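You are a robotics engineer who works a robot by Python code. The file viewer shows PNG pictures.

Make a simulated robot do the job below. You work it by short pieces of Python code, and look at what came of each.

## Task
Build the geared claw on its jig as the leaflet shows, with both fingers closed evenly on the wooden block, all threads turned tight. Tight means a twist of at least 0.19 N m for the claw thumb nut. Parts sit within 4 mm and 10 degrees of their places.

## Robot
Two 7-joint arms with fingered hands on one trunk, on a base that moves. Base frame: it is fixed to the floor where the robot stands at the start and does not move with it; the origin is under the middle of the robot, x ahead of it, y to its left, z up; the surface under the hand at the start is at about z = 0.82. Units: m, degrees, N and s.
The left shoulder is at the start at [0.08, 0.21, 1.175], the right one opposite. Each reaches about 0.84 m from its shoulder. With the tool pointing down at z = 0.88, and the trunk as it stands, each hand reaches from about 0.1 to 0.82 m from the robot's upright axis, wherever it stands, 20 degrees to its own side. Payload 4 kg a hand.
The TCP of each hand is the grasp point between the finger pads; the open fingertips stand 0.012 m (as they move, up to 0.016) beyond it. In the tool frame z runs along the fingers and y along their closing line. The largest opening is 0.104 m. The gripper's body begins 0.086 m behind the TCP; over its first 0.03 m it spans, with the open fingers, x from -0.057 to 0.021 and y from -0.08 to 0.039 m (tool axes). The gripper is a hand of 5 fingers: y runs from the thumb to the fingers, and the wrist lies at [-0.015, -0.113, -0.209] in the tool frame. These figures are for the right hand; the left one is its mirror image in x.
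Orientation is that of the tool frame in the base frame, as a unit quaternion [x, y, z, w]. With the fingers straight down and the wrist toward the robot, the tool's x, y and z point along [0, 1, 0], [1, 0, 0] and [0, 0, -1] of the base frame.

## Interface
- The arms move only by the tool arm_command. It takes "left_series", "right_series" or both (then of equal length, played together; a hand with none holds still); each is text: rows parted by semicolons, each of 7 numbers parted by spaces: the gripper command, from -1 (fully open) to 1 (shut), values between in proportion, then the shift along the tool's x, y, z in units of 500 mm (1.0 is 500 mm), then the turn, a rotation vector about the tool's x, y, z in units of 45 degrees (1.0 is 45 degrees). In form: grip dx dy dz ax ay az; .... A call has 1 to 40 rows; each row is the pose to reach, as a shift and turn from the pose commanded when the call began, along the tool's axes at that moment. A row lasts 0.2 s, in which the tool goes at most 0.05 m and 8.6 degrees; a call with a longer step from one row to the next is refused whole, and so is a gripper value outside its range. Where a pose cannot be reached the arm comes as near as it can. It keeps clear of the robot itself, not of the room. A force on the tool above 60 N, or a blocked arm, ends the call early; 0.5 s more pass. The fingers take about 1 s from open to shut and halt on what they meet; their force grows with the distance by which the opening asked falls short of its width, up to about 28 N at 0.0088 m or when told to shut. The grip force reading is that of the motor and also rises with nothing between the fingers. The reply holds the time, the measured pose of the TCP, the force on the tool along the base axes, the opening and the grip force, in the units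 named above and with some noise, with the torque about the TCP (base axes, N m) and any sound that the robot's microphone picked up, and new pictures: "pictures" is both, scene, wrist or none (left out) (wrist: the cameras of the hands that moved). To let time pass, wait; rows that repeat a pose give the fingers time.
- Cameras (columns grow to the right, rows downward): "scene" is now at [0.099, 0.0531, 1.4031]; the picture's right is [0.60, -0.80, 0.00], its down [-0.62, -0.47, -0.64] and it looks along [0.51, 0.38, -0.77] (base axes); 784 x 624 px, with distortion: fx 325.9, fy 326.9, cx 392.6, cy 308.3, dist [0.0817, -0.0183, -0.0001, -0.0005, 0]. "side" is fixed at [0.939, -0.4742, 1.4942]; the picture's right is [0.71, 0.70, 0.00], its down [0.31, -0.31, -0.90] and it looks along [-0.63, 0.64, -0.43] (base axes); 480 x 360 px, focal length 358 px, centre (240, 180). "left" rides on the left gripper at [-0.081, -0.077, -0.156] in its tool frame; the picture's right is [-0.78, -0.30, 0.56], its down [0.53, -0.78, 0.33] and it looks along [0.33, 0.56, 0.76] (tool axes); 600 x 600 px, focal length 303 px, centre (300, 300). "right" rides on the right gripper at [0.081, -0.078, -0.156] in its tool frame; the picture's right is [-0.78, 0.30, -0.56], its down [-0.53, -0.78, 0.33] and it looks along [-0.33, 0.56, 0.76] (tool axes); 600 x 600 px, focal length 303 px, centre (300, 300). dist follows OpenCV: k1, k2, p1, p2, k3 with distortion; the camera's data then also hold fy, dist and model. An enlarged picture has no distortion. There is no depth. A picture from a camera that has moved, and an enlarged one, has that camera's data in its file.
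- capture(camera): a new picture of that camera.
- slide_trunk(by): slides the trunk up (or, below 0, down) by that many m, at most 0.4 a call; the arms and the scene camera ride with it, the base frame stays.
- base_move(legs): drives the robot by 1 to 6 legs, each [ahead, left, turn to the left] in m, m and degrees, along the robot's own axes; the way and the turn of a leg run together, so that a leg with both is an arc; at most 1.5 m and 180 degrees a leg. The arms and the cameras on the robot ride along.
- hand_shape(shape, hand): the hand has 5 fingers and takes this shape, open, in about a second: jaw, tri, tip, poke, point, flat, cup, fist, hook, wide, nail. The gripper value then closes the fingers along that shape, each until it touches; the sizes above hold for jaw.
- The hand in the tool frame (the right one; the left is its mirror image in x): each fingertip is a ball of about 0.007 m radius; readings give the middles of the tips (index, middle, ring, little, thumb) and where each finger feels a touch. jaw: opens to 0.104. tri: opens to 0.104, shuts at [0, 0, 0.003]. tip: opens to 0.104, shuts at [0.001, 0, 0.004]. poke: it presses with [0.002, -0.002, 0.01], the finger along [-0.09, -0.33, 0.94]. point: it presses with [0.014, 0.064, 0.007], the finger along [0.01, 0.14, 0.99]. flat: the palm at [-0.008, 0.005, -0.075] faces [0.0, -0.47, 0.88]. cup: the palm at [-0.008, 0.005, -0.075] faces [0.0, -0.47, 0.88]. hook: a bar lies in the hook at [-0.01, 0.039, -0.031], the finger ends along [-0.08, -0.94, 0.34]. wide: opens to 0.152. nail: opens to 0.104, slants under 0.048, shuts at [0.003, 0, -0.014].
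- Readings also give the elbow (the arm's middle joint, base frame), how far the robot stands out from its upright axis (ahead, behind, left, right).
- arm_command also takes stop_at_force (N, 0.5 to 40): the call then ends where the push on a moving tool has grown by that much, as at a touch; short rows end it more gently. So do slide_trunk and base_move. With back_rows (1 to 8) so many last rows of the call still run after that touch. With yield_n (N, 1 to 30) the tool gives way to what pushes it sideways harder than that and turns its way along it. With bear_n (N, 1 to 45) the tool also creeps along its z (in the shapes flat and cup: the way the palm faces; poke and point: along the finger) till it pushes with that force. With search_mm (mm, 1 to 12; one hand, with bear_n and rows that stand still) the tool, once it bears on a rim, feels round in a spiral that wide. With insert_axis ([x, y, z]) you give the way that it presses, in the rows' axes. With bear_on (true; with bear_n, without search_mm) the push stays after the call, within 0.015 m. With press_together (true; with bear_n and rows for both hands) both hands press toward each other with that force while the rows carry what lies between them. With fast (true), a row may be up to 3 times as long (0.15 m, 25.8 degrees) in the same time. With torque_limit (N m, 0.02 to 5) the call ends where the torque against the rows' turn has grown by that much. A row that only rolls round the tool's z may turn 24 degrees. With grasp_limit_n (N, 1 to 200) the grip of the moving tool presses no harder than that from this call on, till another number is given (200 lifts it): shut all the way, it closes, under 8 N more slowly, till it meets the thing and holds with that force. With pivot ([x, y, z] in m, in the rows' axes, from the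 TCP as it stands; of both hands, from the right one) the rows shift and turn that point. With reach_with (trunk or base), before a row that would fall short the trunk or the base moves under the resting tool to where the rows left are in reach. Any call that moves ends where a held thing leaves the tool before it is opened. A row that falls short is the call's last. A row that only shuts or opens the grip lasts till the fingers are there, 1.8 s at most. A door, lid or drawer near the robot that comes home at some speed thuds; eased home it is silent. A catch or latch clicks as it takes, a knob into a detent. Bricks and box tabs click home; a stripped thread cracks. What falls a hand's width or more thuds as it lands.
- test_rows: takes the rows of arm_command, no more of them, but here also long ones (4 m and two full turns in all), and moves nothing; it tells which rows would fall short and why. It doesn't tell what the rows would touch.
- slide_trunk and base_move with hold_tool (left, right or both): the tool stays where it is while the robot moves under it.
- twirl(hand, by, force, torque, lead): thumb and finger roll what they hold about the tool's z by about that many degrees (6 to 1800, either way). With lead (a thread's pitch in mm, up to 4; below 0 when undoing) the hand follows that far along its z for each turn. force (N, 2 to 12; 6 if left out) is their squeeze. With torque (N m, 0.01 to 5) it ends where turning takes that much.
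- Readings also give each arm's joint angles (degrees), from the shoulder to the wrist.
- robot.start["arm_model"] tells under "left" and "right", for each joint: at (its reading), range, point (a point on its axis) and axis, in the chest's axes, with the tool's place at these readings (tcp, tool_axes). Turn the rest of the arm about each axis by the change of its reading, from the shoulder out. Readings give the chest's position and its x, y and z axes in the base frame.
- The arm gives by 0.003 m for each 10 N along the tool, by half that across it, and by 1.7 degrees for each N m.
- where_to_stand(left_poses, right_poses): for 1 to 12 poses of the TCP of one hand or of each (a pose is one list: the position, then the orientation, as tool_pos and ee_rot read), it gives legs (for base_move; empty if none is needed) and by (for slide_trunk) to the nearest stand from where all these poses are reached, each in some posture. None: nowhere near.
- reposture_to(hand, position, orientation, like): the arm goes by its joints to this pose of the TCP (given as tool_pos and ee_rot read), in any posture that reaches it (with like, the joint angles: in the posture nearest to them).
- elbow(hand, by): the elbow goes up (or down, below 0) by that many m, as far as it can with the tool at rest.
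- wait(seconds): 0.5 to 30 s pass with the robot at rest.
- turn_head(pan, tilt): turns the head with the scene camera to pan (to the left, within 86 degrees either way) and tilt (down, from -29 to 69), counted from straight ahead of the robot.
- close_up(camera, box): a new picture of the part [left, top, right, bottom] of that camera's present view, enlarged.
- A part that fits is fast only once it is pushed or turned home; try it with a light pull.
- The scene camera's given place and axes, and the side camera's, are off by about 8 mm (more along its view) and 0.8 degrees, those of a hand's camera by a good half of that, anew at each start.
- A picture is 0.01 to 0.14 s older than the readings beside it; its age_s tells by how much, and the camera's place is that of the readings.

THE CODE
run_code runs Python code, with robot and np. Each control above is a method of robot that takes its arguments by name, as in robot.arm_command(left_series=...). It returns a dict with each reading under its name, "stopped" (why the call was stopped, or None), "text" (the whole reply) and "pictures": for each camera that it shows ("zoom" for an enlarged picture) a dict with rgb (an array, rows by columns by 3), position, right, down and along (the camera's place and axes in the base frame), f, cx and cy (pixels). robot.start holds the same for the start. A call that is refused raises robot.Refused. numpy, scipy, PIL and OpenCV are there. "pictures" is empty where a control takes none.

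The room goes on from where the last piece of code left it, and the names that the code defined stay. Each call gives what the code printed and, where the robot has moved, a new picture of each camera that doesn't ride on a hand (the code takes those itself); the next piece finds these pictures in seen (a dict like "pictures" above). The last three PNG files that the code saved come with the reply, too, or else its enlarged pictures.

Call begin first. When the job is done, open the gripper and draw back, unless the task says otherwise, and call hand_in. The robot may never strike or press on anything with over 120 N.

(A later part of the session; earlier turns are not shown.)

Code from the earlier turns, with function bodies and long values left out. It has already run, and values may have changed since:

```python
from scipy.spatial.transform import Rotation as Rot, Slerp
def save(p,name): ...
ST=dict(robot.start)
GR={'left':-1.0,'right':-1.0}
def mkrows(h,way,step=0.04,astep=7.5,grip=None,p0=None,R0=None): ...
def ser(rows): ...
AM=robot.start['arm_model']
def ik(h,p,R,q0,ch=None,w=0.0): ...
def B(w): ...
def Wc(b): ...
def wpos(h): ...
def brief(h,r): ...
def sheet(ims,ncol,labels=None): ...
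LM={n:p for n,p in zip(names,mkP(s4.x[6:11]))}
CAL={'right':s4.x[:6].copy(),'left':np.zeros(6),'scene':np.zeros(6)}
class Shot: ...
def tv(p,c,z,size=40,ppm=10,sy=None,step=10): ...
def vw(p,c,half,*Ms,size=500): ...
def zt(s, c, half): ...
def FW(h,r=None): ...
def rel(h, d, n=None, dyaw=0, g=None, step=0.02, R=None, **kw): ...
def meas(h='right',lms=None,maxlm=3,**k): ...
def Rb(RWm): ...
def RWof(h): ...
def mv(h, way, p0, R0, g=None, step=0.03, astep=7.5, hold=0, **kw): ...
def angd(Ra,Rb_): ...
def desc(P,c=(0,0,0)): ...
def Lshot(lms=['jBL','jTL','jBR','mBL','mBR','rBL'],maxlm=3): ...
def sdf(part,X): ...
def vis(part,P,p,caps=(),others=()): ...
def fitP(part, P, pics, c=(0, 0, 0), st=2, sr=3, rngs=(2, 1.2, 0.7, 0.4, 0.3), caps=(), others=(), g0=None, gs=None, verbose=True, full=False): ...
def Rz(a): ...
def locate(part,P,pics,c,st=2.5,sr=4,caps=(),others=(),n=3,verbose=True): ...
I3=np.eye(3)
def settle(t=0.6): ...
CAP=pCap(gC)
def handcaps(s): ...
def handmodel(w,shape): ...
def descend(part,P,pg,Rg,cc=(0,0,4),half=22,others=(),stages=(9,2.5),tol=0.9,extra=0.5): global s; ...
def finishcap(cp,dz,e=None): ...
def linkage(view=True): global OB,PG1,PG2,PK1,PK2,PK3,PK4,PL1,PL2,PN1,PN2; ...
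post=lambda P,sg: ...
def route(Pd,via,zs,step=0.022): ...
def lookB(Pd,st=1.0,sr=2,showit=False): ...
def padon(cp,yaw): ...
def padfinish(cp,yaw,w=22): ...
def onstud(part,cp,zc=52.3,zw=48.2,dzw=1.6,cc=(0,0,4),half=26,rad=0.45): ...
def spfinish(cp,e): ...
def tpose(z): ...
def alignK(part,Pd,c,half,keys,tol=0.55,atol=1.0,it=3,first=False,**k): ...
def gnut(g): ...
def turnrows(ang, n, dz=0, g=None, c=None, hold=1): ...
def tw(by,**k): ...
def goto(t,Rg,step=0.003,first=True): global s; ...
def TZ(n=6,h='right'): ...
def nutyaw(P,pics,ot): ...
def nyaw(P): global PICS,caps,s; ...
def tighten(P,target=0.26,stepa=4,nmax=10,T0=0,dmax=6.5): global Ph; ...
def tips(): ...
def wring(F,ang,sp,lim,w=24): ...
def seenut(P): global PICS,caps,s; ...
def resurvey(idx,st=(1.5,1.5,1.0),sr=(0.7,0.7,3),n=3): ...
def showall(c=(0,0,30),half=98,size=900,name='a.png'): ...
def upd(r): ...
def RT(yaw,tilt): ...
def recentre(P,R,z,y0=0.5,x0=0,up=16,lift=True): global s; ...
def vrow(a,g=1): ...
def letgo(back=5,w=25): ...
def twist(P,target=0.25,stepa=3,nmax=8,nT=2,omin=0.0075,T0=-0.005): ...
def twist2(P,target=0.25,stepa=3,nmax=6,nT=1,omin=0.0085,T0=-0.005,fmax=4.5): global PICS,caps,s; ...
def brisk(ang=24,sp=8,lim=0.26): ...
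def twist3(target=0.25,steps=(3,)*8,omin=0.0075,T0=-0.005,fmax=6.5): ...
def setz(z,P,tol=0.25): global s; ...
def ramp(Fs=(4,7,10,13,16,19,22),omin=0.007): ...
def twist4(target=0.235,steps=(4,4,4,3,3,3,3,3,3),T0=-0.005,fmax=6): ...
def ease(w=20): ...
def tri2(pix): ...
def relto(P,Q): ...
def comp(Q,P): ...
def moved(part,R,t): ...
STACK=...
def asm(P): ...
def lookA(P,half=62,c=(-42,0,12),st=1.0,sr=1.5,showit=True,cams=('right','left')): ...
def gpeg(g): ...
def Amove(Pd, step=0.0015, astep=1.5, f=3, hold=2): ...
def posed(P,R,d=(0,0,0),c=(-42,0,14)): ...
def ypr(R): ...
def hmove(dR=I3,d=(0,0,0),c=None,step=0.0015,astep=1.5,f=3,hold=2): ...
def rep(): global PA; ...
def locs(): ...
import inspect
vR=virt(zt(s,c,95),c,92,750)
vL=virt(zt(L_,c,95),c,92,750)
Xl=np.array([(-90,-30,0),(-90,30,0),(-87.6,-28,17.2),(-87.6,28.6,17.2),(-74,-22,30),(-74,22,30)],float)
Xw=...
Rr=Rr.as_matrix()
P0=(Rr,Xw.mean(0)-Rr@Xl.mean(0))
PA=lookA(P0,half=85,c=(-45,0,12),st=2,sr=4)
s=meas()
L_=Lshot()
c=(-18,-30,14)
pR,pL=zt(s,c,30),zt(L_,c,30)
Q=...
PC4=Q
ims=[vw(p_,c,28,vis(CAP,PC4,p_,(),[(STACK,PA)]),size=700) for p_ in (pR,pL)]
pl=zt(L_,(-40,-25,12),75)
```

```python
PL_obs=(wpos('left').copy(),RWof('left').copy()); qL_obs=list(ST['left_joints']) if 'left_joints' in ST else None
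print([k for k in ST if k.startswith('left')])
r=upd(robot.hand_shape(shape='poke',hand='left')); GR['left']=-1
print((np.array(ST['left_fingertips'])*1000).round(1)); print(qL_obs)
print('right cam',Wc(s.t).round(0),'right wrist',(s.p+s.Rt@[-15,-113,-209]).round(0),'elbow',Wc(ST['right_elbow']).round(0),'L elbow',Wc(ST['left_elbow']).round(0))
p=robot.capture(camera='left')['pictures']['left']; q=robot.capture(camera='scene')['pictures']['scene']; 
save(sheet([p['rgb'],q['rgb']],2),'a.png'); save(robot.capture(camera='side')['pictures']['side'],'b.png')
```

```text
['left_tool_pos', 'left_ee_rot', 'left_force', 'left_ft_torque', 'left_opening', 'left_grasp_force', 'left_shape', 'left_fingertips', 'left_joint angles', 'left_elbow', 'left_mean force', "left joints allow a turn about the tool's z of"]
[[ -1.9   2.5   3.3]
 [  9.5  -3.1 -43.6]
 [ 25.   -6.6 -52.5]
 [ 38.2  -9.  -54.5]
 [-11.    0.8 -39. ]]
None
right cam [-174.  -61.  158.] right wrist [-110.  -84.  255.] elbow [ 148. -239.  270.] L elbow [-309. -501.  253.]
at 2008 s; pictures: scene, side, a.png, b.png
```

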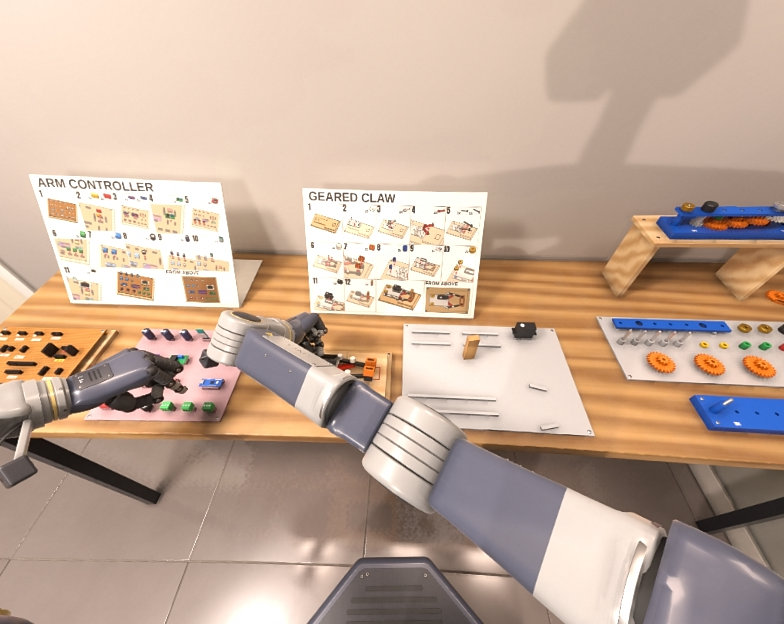

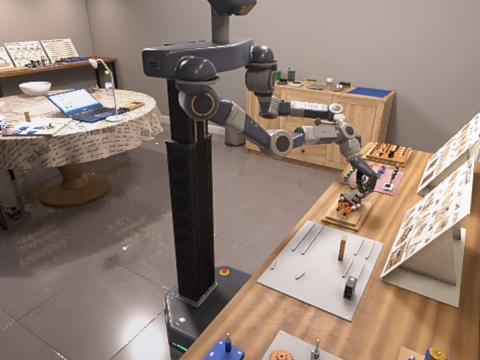

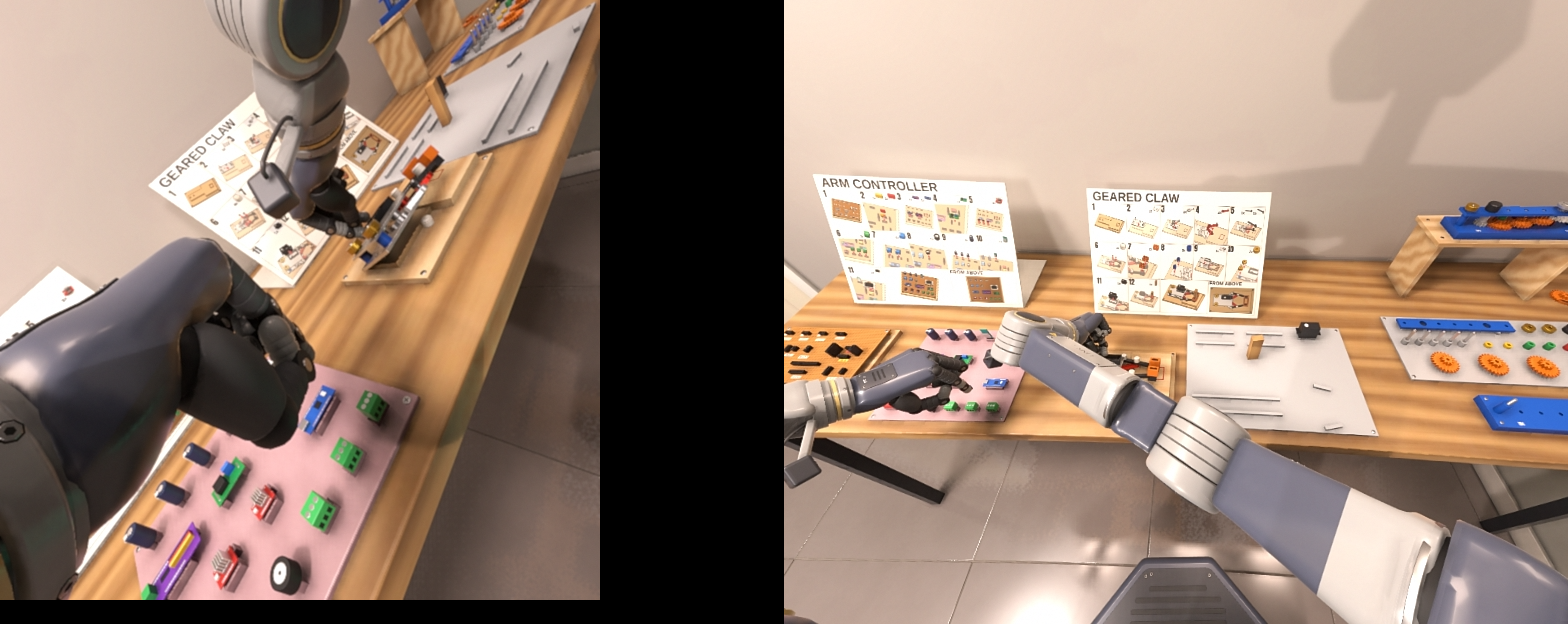

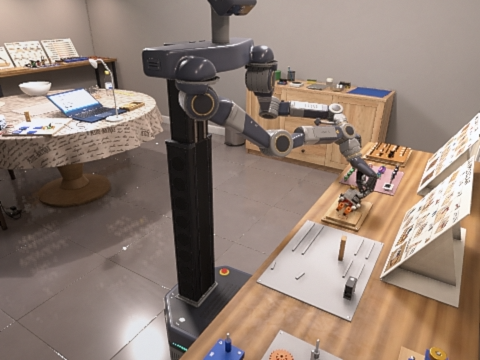

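```python
qL_obs=list(ST['left_joint angles']); print(qL_obs)
def RL(a,psi):
    a=np.radians(a); return Rz(-psi)@np.c_[(0,np.cos(a),np.sin(a)),(1,0,0),(0,np.sin(a),-np.cos(a))]
Rf=RL(68,20); R0_=RWof('left'); print(np.degrees(Rot.from_matrix(R0_.T@Rf).magnitude()))
Rh=R0_@Rot.from_rotvec(0.5*Rot.from_matrix(R0_.T@Rf).as_rotvec()).as_matrix()
way=[((-200,-160,110),Rh),((-90,-160,75),Rf),((-28,-100,45),Rf),((-3,-35,16),Rf)]
rows=mkrows('left',[(B(p),Rb(R)) for p,R in way],0.025,6,-1); print(len(rows))
print(robot.test_rows(left_series=ser(rows))['text'])
q,e,mg=ik('left',B((-3,-35,16)),Rb(Rf),qL_obs,w=0.3); print(q.round(0),e,mg); print(np.array(AM['left']['range']).round(0).tolist())
# table edge from the scene picture
S_=Shot('scene',maxlm=3,verbose=False); p_=zt(S_,(0,-100,0),200); save(tv(p_,(0,-100),0,size=400,ppm=2.5,sy=160,step=20),'a.png')
```

```text
[-80.3, -54.2, 92.7, 80.6, 115.3, -68.0, -81.6]
83.54625085145636
22
every row is in reach
left fingertips at the last pose, as now bent (base frame): [[0.391, 0.609, 0.835], [0.349, 0.617, 0.864], [0.348, 0.621, 0.882], [0.347, 0.623, 0.896], [0.349, 0.617, 0.848]]
[ -69.   -9.   77.   83.   83.  -69. -169.] 0.005856922464859263 2.9411613315180034
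[[-107.0, 107.0], [-66.0, 124.0], [-147.0, 147.0], [2.0, 147.0], [-164.0, 164.0], [-115.0, 115.0], [-172.0, 172.0]]
at 2012 s; pictures: scene, side, a.png
```

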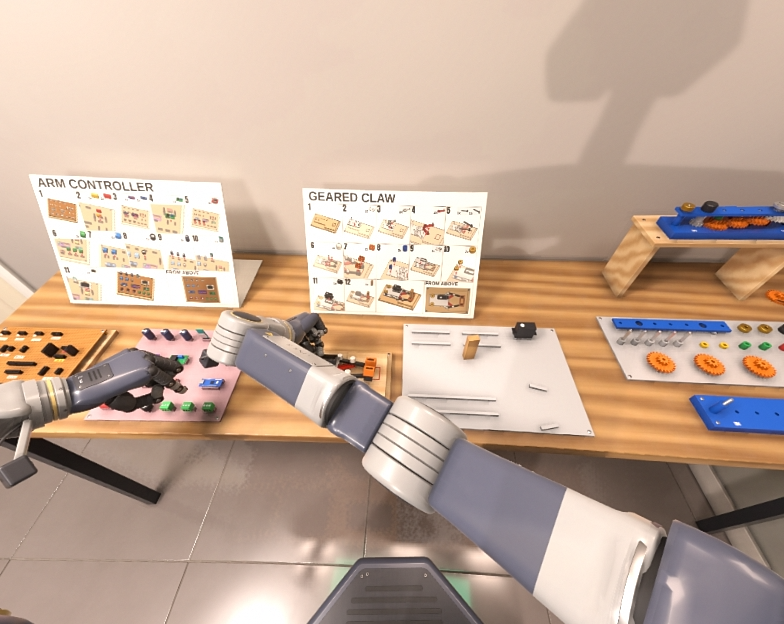

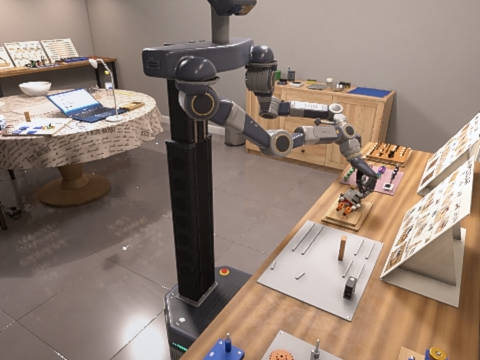

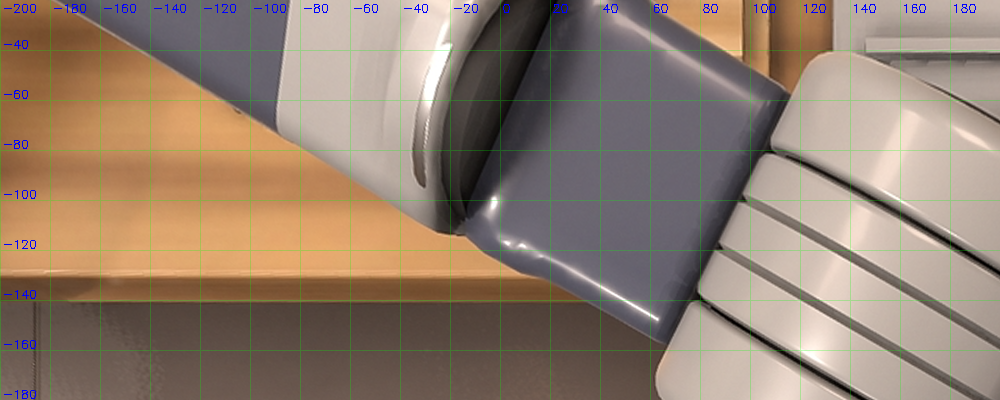

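```python
Rf=RL(65,20); Rh=R0_@Rot.from_rotvec(0.5*Rot.from_matrix(R0_.T@Rf).as_rotvec()).as_matrix()
F_before=TZ(2); print(F_before, ST['left_shape'])
r=mv('left',[((-200,-160,110),Rh),((-90,-160,75),Rf)],wpos('left'),RWof('left'),g=-1,step=0.018,astep=5,hold=1); brief('left',r); settle(0.5)
print(ST['left_joint angles'],TZ(2),wpos('right').round(1))
r=mv('left',[((-32,-105,48),Rf)],wpos('left'),RWof('left'),g=-1,step=0.008,hold=1,stop_at_force=3); brief('left',r); settle(0.5)
print(ST['left_joint angles'],TZ(2),wpos('right').round(1))
s=meas(); L_=Lshot(lms=None); print([o[0] for o in L_.ob],L_.tool()[0].round(1),wpos('left').round(1))
save(sheet([s.raw['rgb'],L_.raw['rgb']],2),'a.png')
```

```text
(array([-0.1062,  0.0718, -0.045 ]), array([0.0047, 2.1587, 2.1   ])) poke
left t=2019 W [ -91.3 -159.4   74.3] yaw -109.9 z [ 0.308  0.853 -0.422] F [-0.3  0.2  0.1] T [0.02 0.01 0.01] open 0.0 gf 0.1 | stop: None
[-40.2, -35.1, 57.6, 104.1, 100.2, -76.6, -165.8] (array([-0.1566,  0.0119, -0.09  ]), array([-0.3394,  2.6528,  2.9   ])) [-53.5  27.5  51.6]
left t=2024 W [ -31.7 -104.7   49.1] yaw -110.0 z [ 0.31   0.851 -0.423] F [ 0.5  0.1 -1.4] T [-0.03  0.02 -0.03] open 0.0 gf 0.1 | stop: None
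[-47.0, -25.0, 53.2, 99.8, 90.7, -67.4, -162.2] (array([-0.0869,  0.0877, -0.085 ]), array([0.3997, 2.7323, 2.25  ])) [-53.5  27.5  51.6]
[] [ -32.1 -105.5   48.8] [ -32.2 -105.    49.2]
at 2026 s; pictures: scene, side, a.png
```

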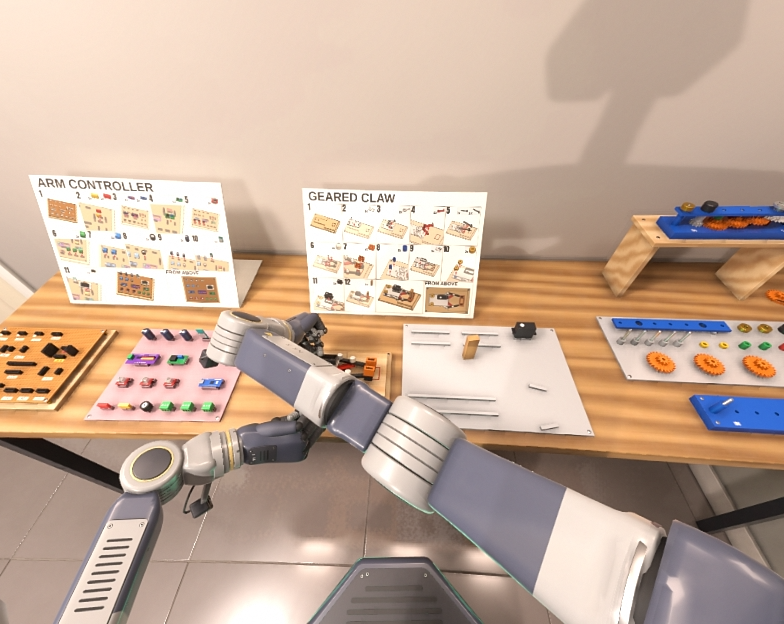

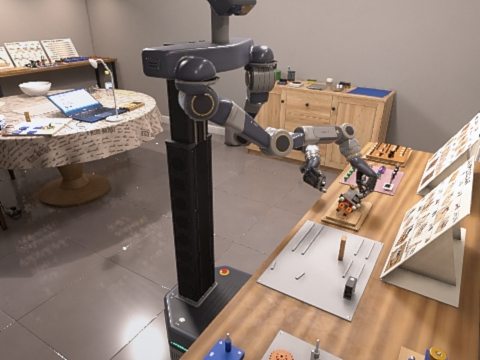

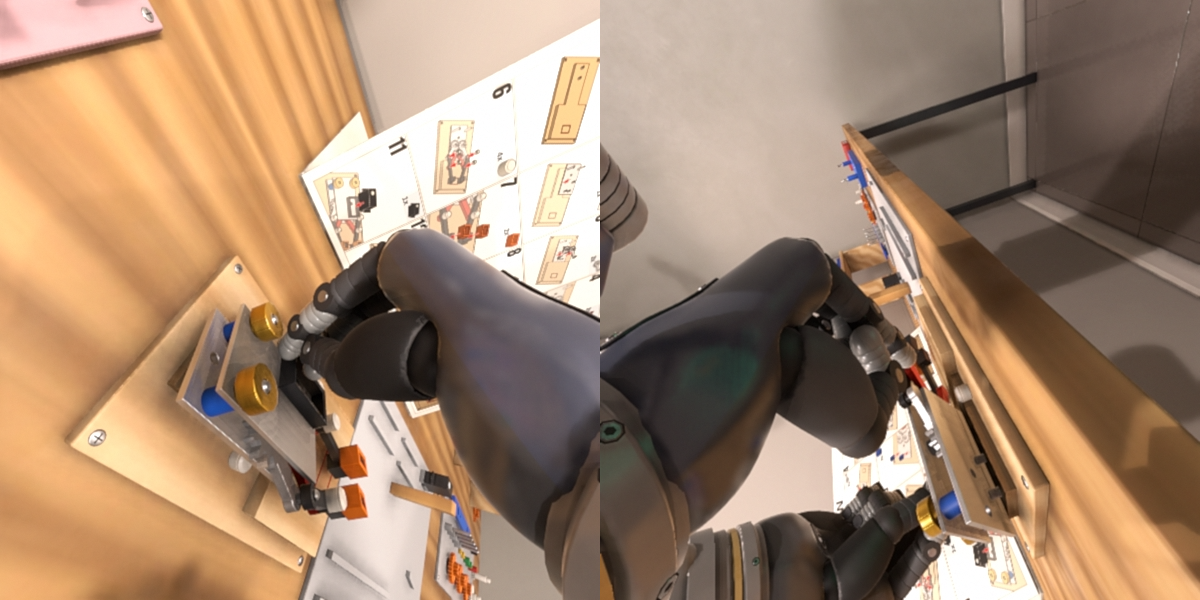

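```python
pl=zt(L_,(-66,0,22),38); save(vw(pl,(-66,0,22),34,size=900),'b.png')
tipL=lambda:(wpos('left')+RWof('left')@(np.array(ST['left_fingertips'][0])*1000))
r=mv('left',[((-12,-62,27),Rf)],wpos('left'),RWof('left'),g=-1,step=0.005,hold=1,stop_at_force=2); brief('left',r); settle(0.5)
s=meas(); L_=Shot('left',pin=False); t=tipL(); print('tip',t.round(1))
def circ(p,c,r,n=40):
    d=np.array(c,float)-Wc(p['position']); d/=np.linalg.norm(d); a=np.cross(d,[0,0,1.]); a/=np.linalg.norm(a); b=np.cross(d,a); th=np.linspace(0,2*np.pi,n)
    X=np.array(c,float)+r*(np.outer(np.cos(th),a)+np.outer(np.sin(th),b)); return np.c_[X,np.zeros((n,3))]
c=(-10,-45,22); ps=[zt(s,c,45),zt(L_,c,45)]
save(sheet([vw(p_,c,42,np.vstack([circ(p_,t,7),vis(CAP,PC4,p_)[:,:6]]),size=750) for p_ in ps],2),'a.png')
```

```text
left t=2032 W [-11.6 -62.4  26.5] yaw -110.0 z [ 0.31   0.851 -0.423] F [-0.7 -0.3  0.4] T [ 0.01 -0.03  0.  ] open 0.0 gf 0.0 | stop: None
tip [-11.4 -60.2  23.8]
Traceback (most recent call last):
  File "code303", line 9, in <module>
    save(sheet([vw(p_,c,42,np.vstack([circ(p_,t,7),vis(CAP,PC4,p_)[:,:6]]),size=750) for p_ in ps],2),'a.png')
                                                   ~~~^^^^^^^^^^^^
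  File "code46", line 58, in vis
    cw=Wc(p['position']); M=samples(part,P[0].T@(cw-P[1])); return xfR(M[seen_(part,P,M,cw,caps,others)],P)
                            ~~~~~~~^^^^^^^^^^^^^^^^^^^^^^^
  File "code46", line 31, in samples
    o+=[circ((*q['c'],z),q['r'],n) for z in zs]
        ~~~~^^^^^^^^^^^^^^^^^^^^^^
  File "code303", line 6, in circ
    d=np.array(c,float)-Wc(p['position']); d/=np.linalg.norm(d); a=np.cross(d,[0,0,1.]); a/=np.linalg.norm(a); b=np.cross(d,a); th=np.linspace(0,2*np.pi,n)
                           ~^^^^^^^^^^^^
TypeError: tuple indices must be integers or slices, not str
at 2033 s; pictures: scene, side, b.png
```

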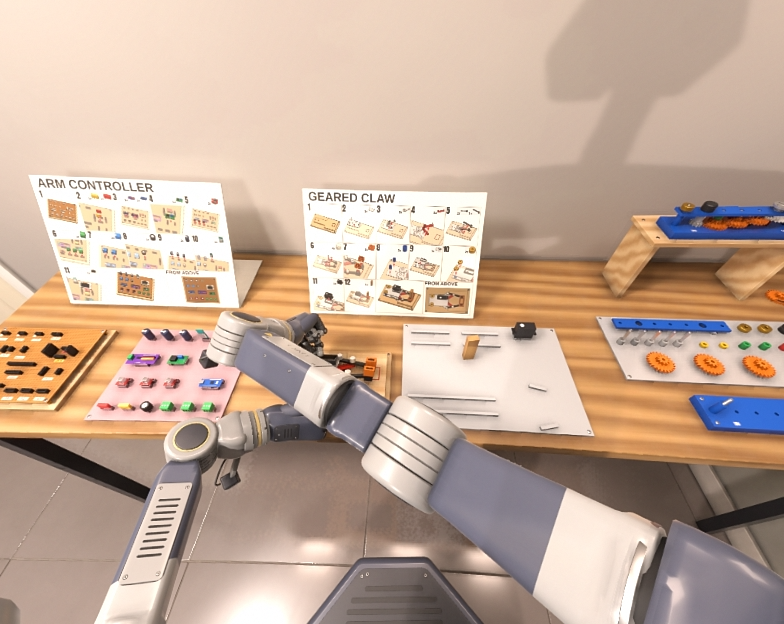

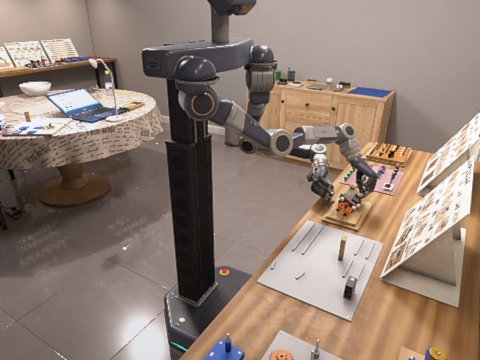

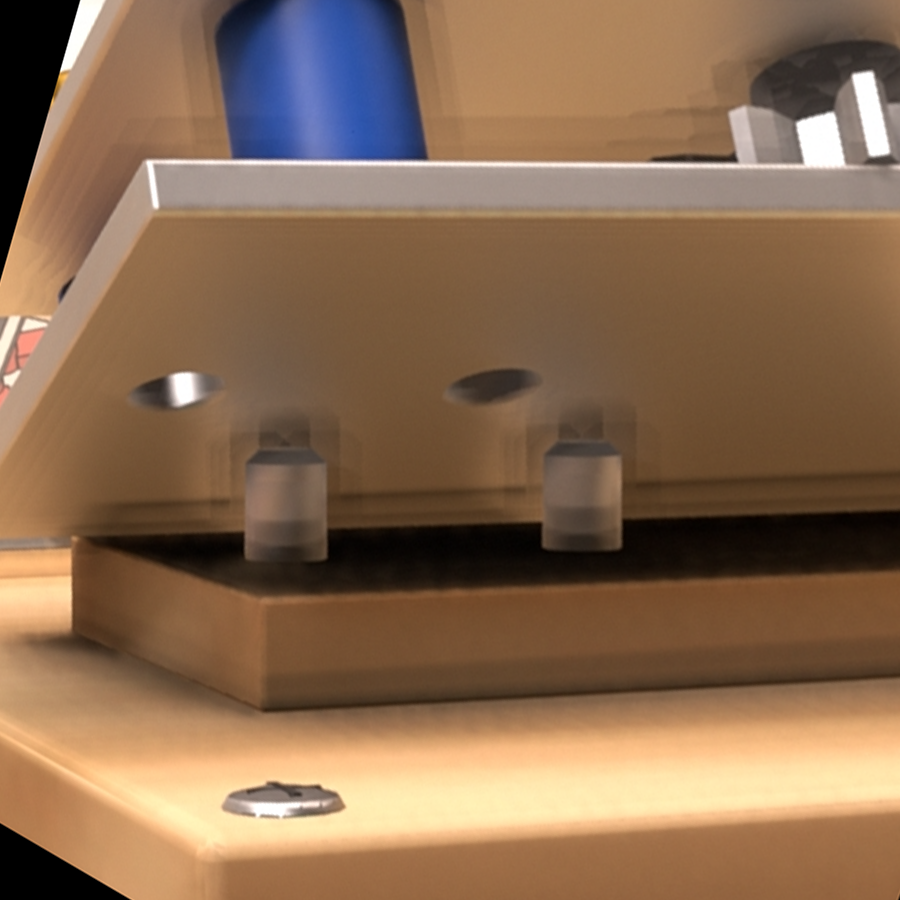

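```python
import linecache,re
ball=circ
keys=[k for k in linecache.cache if re.fullmatch(r'code\d+',k)]; keys.sort(key=lambda k:int(k[4:]))
SRC={k:''.join(linecache.getlines(k)) for k in keys}
hits=[k for k in keys if 'def circ(' in SRC[k]]; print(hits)
import ast
k=hits[-2]; t_=ast.parse(SRC[k]); nd=[n for n in t_.body if isinstance(n,ast.FunctionDef) and n.name=='circ'][-1]; src=ast.get_source_segment(SRC[k],nd); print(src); exec(src)
c=(-10,-45,22)
print(vis(CAP,PC4,ps[0]).shape)
save(sheet([vw(p_,c,42,np.vstack([ball(p_,t,7),vis(CAP,PC4,p_)[:,:6]]),size=750) for p_ in ps],2),'a.png')
```

```text
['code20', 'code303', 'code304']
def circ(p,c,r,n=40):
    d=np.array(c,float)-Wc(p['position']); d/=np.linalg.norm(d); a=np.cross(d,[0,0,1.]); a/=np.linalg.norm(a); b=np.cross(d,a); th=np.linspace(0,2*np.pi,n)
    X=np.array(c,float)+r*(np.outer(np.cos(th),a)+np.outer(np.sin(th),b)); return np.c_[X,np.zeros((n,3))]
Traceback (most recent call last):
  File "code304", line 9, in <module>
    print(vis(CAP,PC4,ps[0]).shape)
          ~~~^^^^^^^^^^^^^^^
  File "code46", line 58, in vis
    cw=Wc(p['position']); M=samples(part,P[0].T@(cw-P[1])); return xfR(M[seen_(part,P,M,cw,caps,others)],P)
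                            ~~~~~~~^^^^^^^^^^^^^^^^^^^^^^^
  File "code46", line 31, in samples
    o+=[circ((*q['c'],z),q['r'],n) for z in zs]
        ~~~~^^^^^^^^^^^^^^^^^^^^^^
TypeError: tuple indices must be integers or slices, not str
at 2033 s; pictures: none, as the robot has not moved
```

```python
k='code20'; t_=ast.parse(SRC[k]); nd=[n for n in t_.body if isinstance(n,ast.FunctionDef) and n.name=='circ'][-1]; src=ast.get_source_segment(SRC[k],nd); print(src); exec(src)
c=(-10,-45,22)
print(vis(CAP,PC4,ps[0]).shape)
save(sheet([vw(p_,c,42,np.vstack([ball(p_,t,7),vis(CAP,PC4,p_)[:,:6]]),size=750) for p_ in ps],2),'a.png')
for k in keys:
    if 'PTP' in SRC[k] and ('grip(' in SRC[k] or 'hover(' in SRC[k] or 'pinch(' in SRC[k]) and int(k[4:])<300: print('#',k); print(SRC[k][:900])
```

```text
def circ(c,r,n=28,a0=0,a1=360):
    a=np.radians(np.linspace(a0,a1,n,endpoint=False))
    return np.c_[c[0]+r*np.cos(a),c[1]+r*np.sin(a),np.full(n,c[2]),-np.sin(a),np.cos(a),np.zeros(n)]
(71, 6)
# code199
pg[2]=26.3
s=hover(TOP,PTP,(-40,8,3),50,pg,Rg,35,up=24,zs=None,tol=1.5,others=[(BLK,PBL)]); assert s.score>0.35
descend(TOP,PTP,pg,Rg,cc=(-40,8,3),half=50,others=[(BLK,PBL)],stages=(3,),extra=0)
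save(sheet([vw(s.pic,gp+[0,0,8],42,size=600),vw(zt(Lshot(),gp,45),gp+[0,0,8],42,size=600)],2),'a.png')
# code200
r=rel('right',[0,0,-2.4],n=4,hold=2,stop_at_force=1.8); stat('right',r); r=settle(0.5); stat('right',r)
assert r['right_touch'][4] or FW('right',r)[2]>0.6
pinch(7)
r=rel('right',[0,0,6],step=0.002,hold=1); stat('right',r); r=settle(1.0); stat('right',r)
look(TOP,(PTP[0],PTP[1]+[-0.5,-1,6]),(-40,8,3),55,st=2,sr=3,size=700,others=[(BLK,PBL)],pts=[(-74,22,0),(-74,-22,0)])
at 2033 s; pictures: a.png
```

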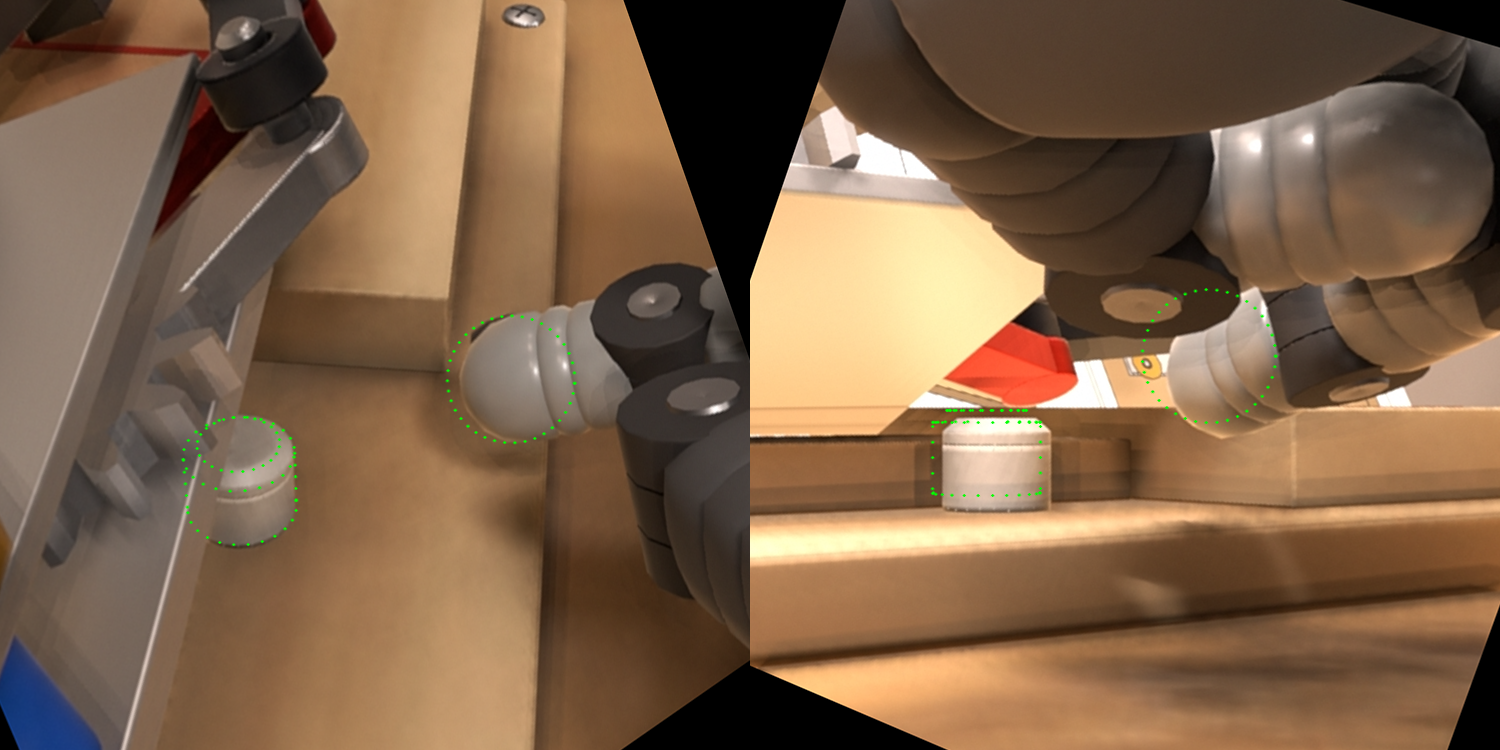

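```python
eL=np.array([0.3,-1.2,0])
def Lto(t,R=None,step=0.002,f=1.5,hold=1,idx=0):
    R=RWof('left') if R is None else R; p=np.array(t,float)-eL-R@(np.array(ST['left_fingertips'][idx])*1000 if idx is not None else np.zeros(3))
    r=mv('left',[(p,R)],wpos('left'),RWof('left'),step=step,hold=hold,stop_at_force=f); r2=settle(0.5); print('  tip',(tipL()+eL).round(1),'F',FW('left',r2).round(1),r2.get('left_touch'),'| R',FW('right',r2).round(1)); return r
def Lview(c=(-12,-40,25),half=42):
    global s,L_
    s=meas(); L_=Shot('left',pin=False); ps=[zt(s,c,half+3),zt(L_,c,half+3)]
    save(sheet([vw(p_,c,half,ball(p_,tipL()+eL,7),size=750) for p_ in ps],2),'a.png')
Lto((-4,-56,18),Rf,step=0.003); Lto((-4,-45,17),Rf); Lview()
```

```text
tip [ -3.  -57.1  18.4] F [-0.1 -0.4  0.1] None | R [0.4 2.5 3.8]
  tip [ -4.9 -43.4  16.8] F [-0.1  0.2 -0. ] None | R [-0.   3.2  3.5]
at 2041 s; pictures: scene, side, a.png
```

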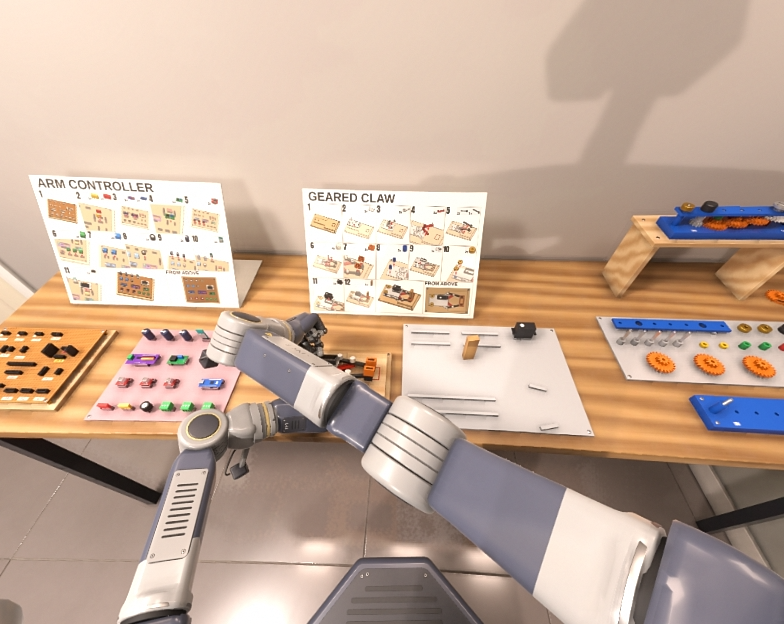

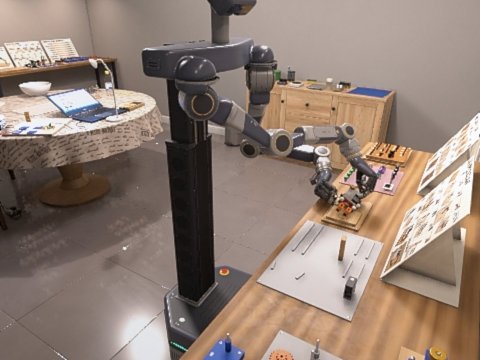

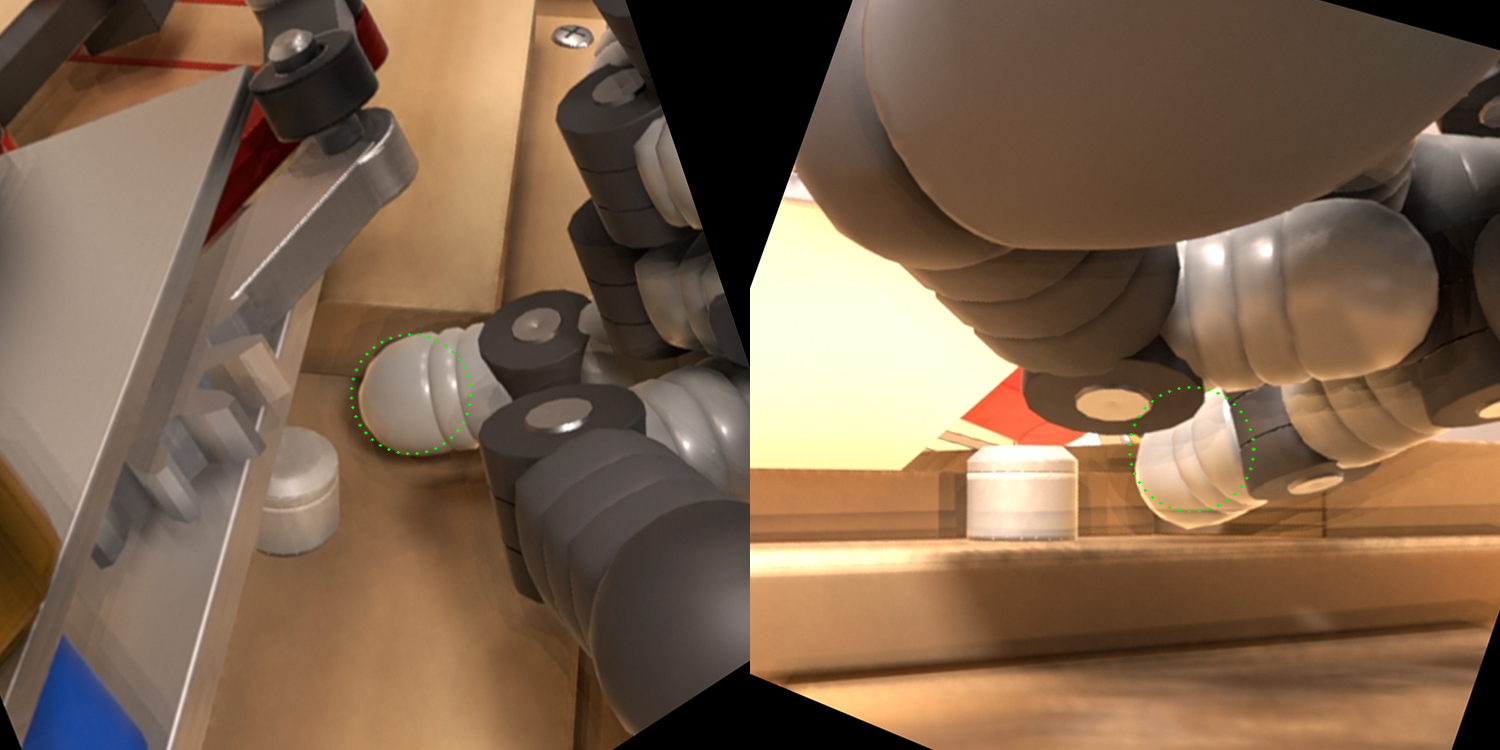

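```python
Lto((-3.8,-32.6,16.6),Rf,step=0.0015); Lview((-14,-35,22),36)
```

```text
tip [ -3.9 -33.   17. ] F [-0.1  0.3 -0.1] None | R [0.1 2.4 3.4]
at 2047 s; pictures: scene, side, a.png
```

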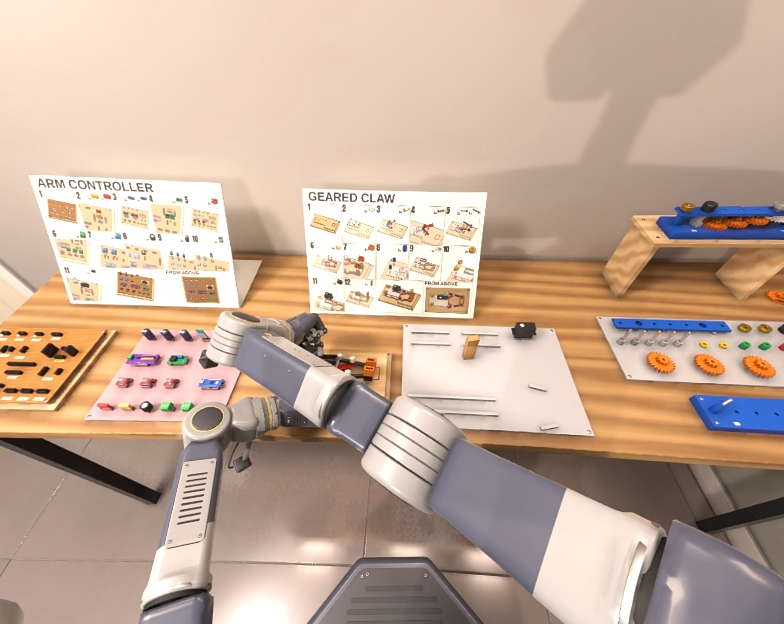

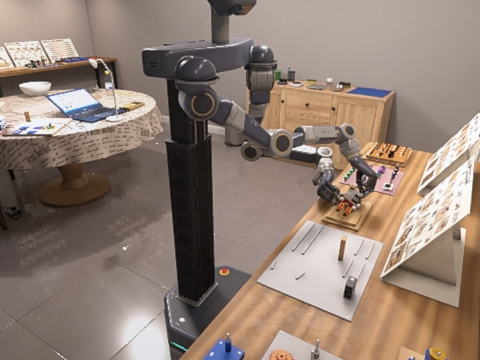

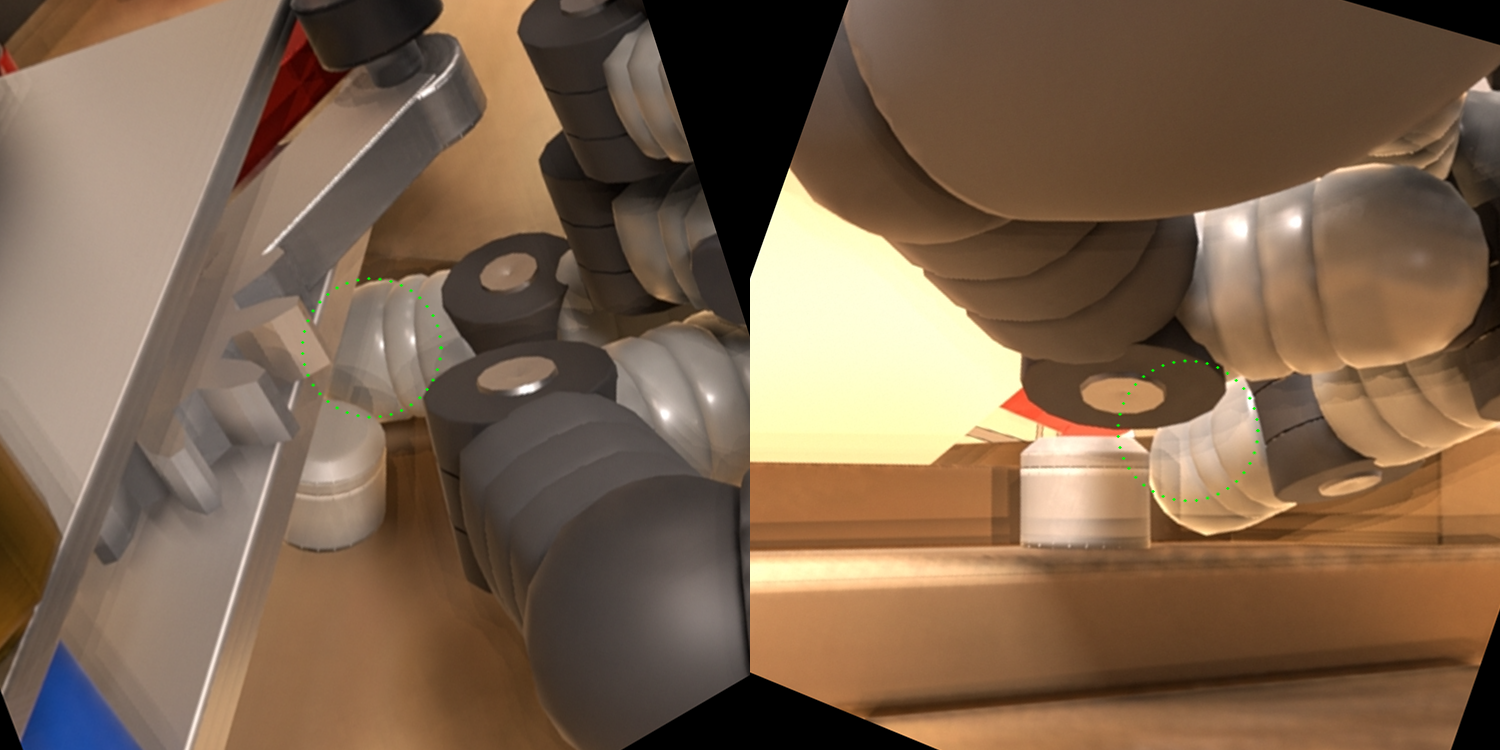

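```python
Lto((-4.5,-31.8,16.8),Rf,step=0.001); Lto((-17,-32,16.8),Rf,step=0.0012); Lview((-25,-35,22),36)
```

```text
tip [ -3.8 -32.4  15. ] F [-0.1  0.2  0.3] None | R [-0.2  2.7  3. ]
  tip [-17.2 -31.7  17.6] F [-0.1 -0.4 -0. ] None | R [-0.4  2.7  3.7]
at 2055 s; pictures: scene, side, a.png
```

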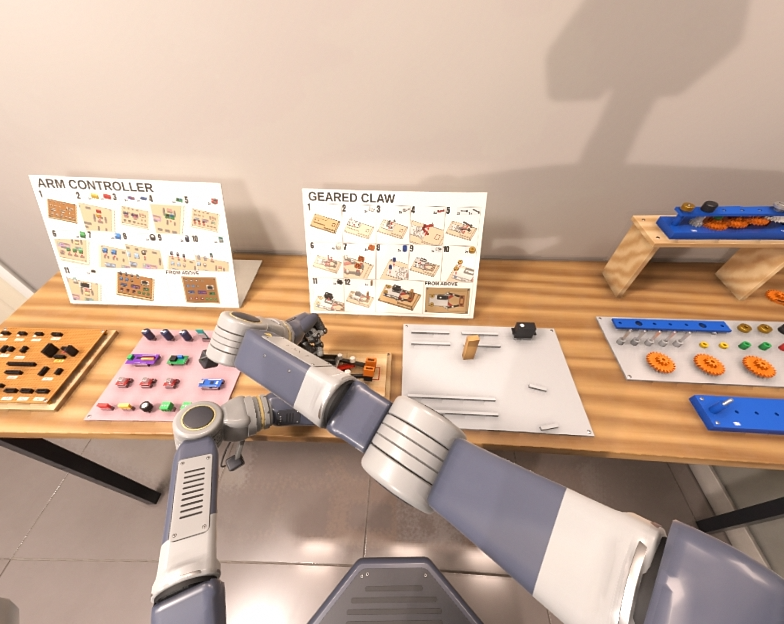

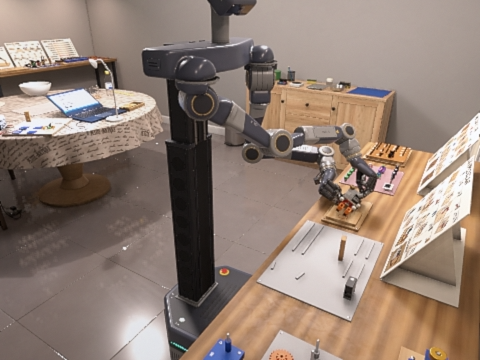

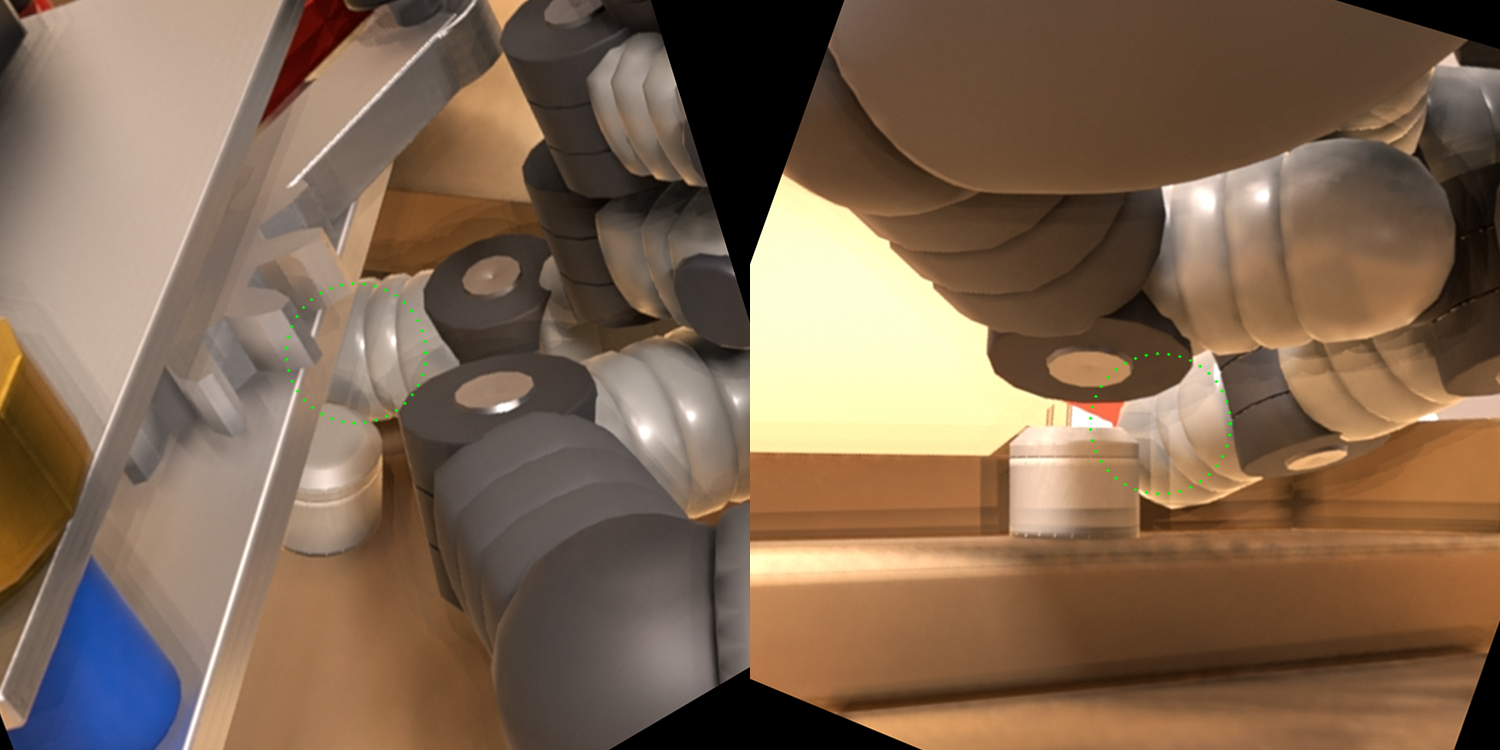

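```python
r=rel('left',[-18,0,-0.6],step=0.0012,hold=1,stop_at_force=1.5); settle(0.5)
r=mv('left',[(wpos('left')+[3,-1,0],Rf),(wpos('left')+[3,-14,1],Rf),(wpos('left')+[-5,-60,22],Rf)],wpos('left'),RWof('left'),step=0.004,hold=1,stop_at_force=2); r=settle(0.5); print(FW('right',r).round(1))
Lview((-45,-35,22),40)
Q=locate(CAP,(I3,np.array([-48.5,-30.7,8.5])),[zt(s,(-48,-30,14),25)],(0,0,5),(3,1.0,0.01),0.01,handcaps(s),[(STACK,PA)]); print(desc(Q))
```

```text
[-0.3  3.   3.7]
  locate [0.67 0.67 0.67] moved [0.15 0.41 0.01] [-0.02  0.01  0.01]
at [-48.35 -30.29   8.51] yaw 0.01 up [0. 0. 1.]
at 2068 s; pictures: scene, side, a.png
```

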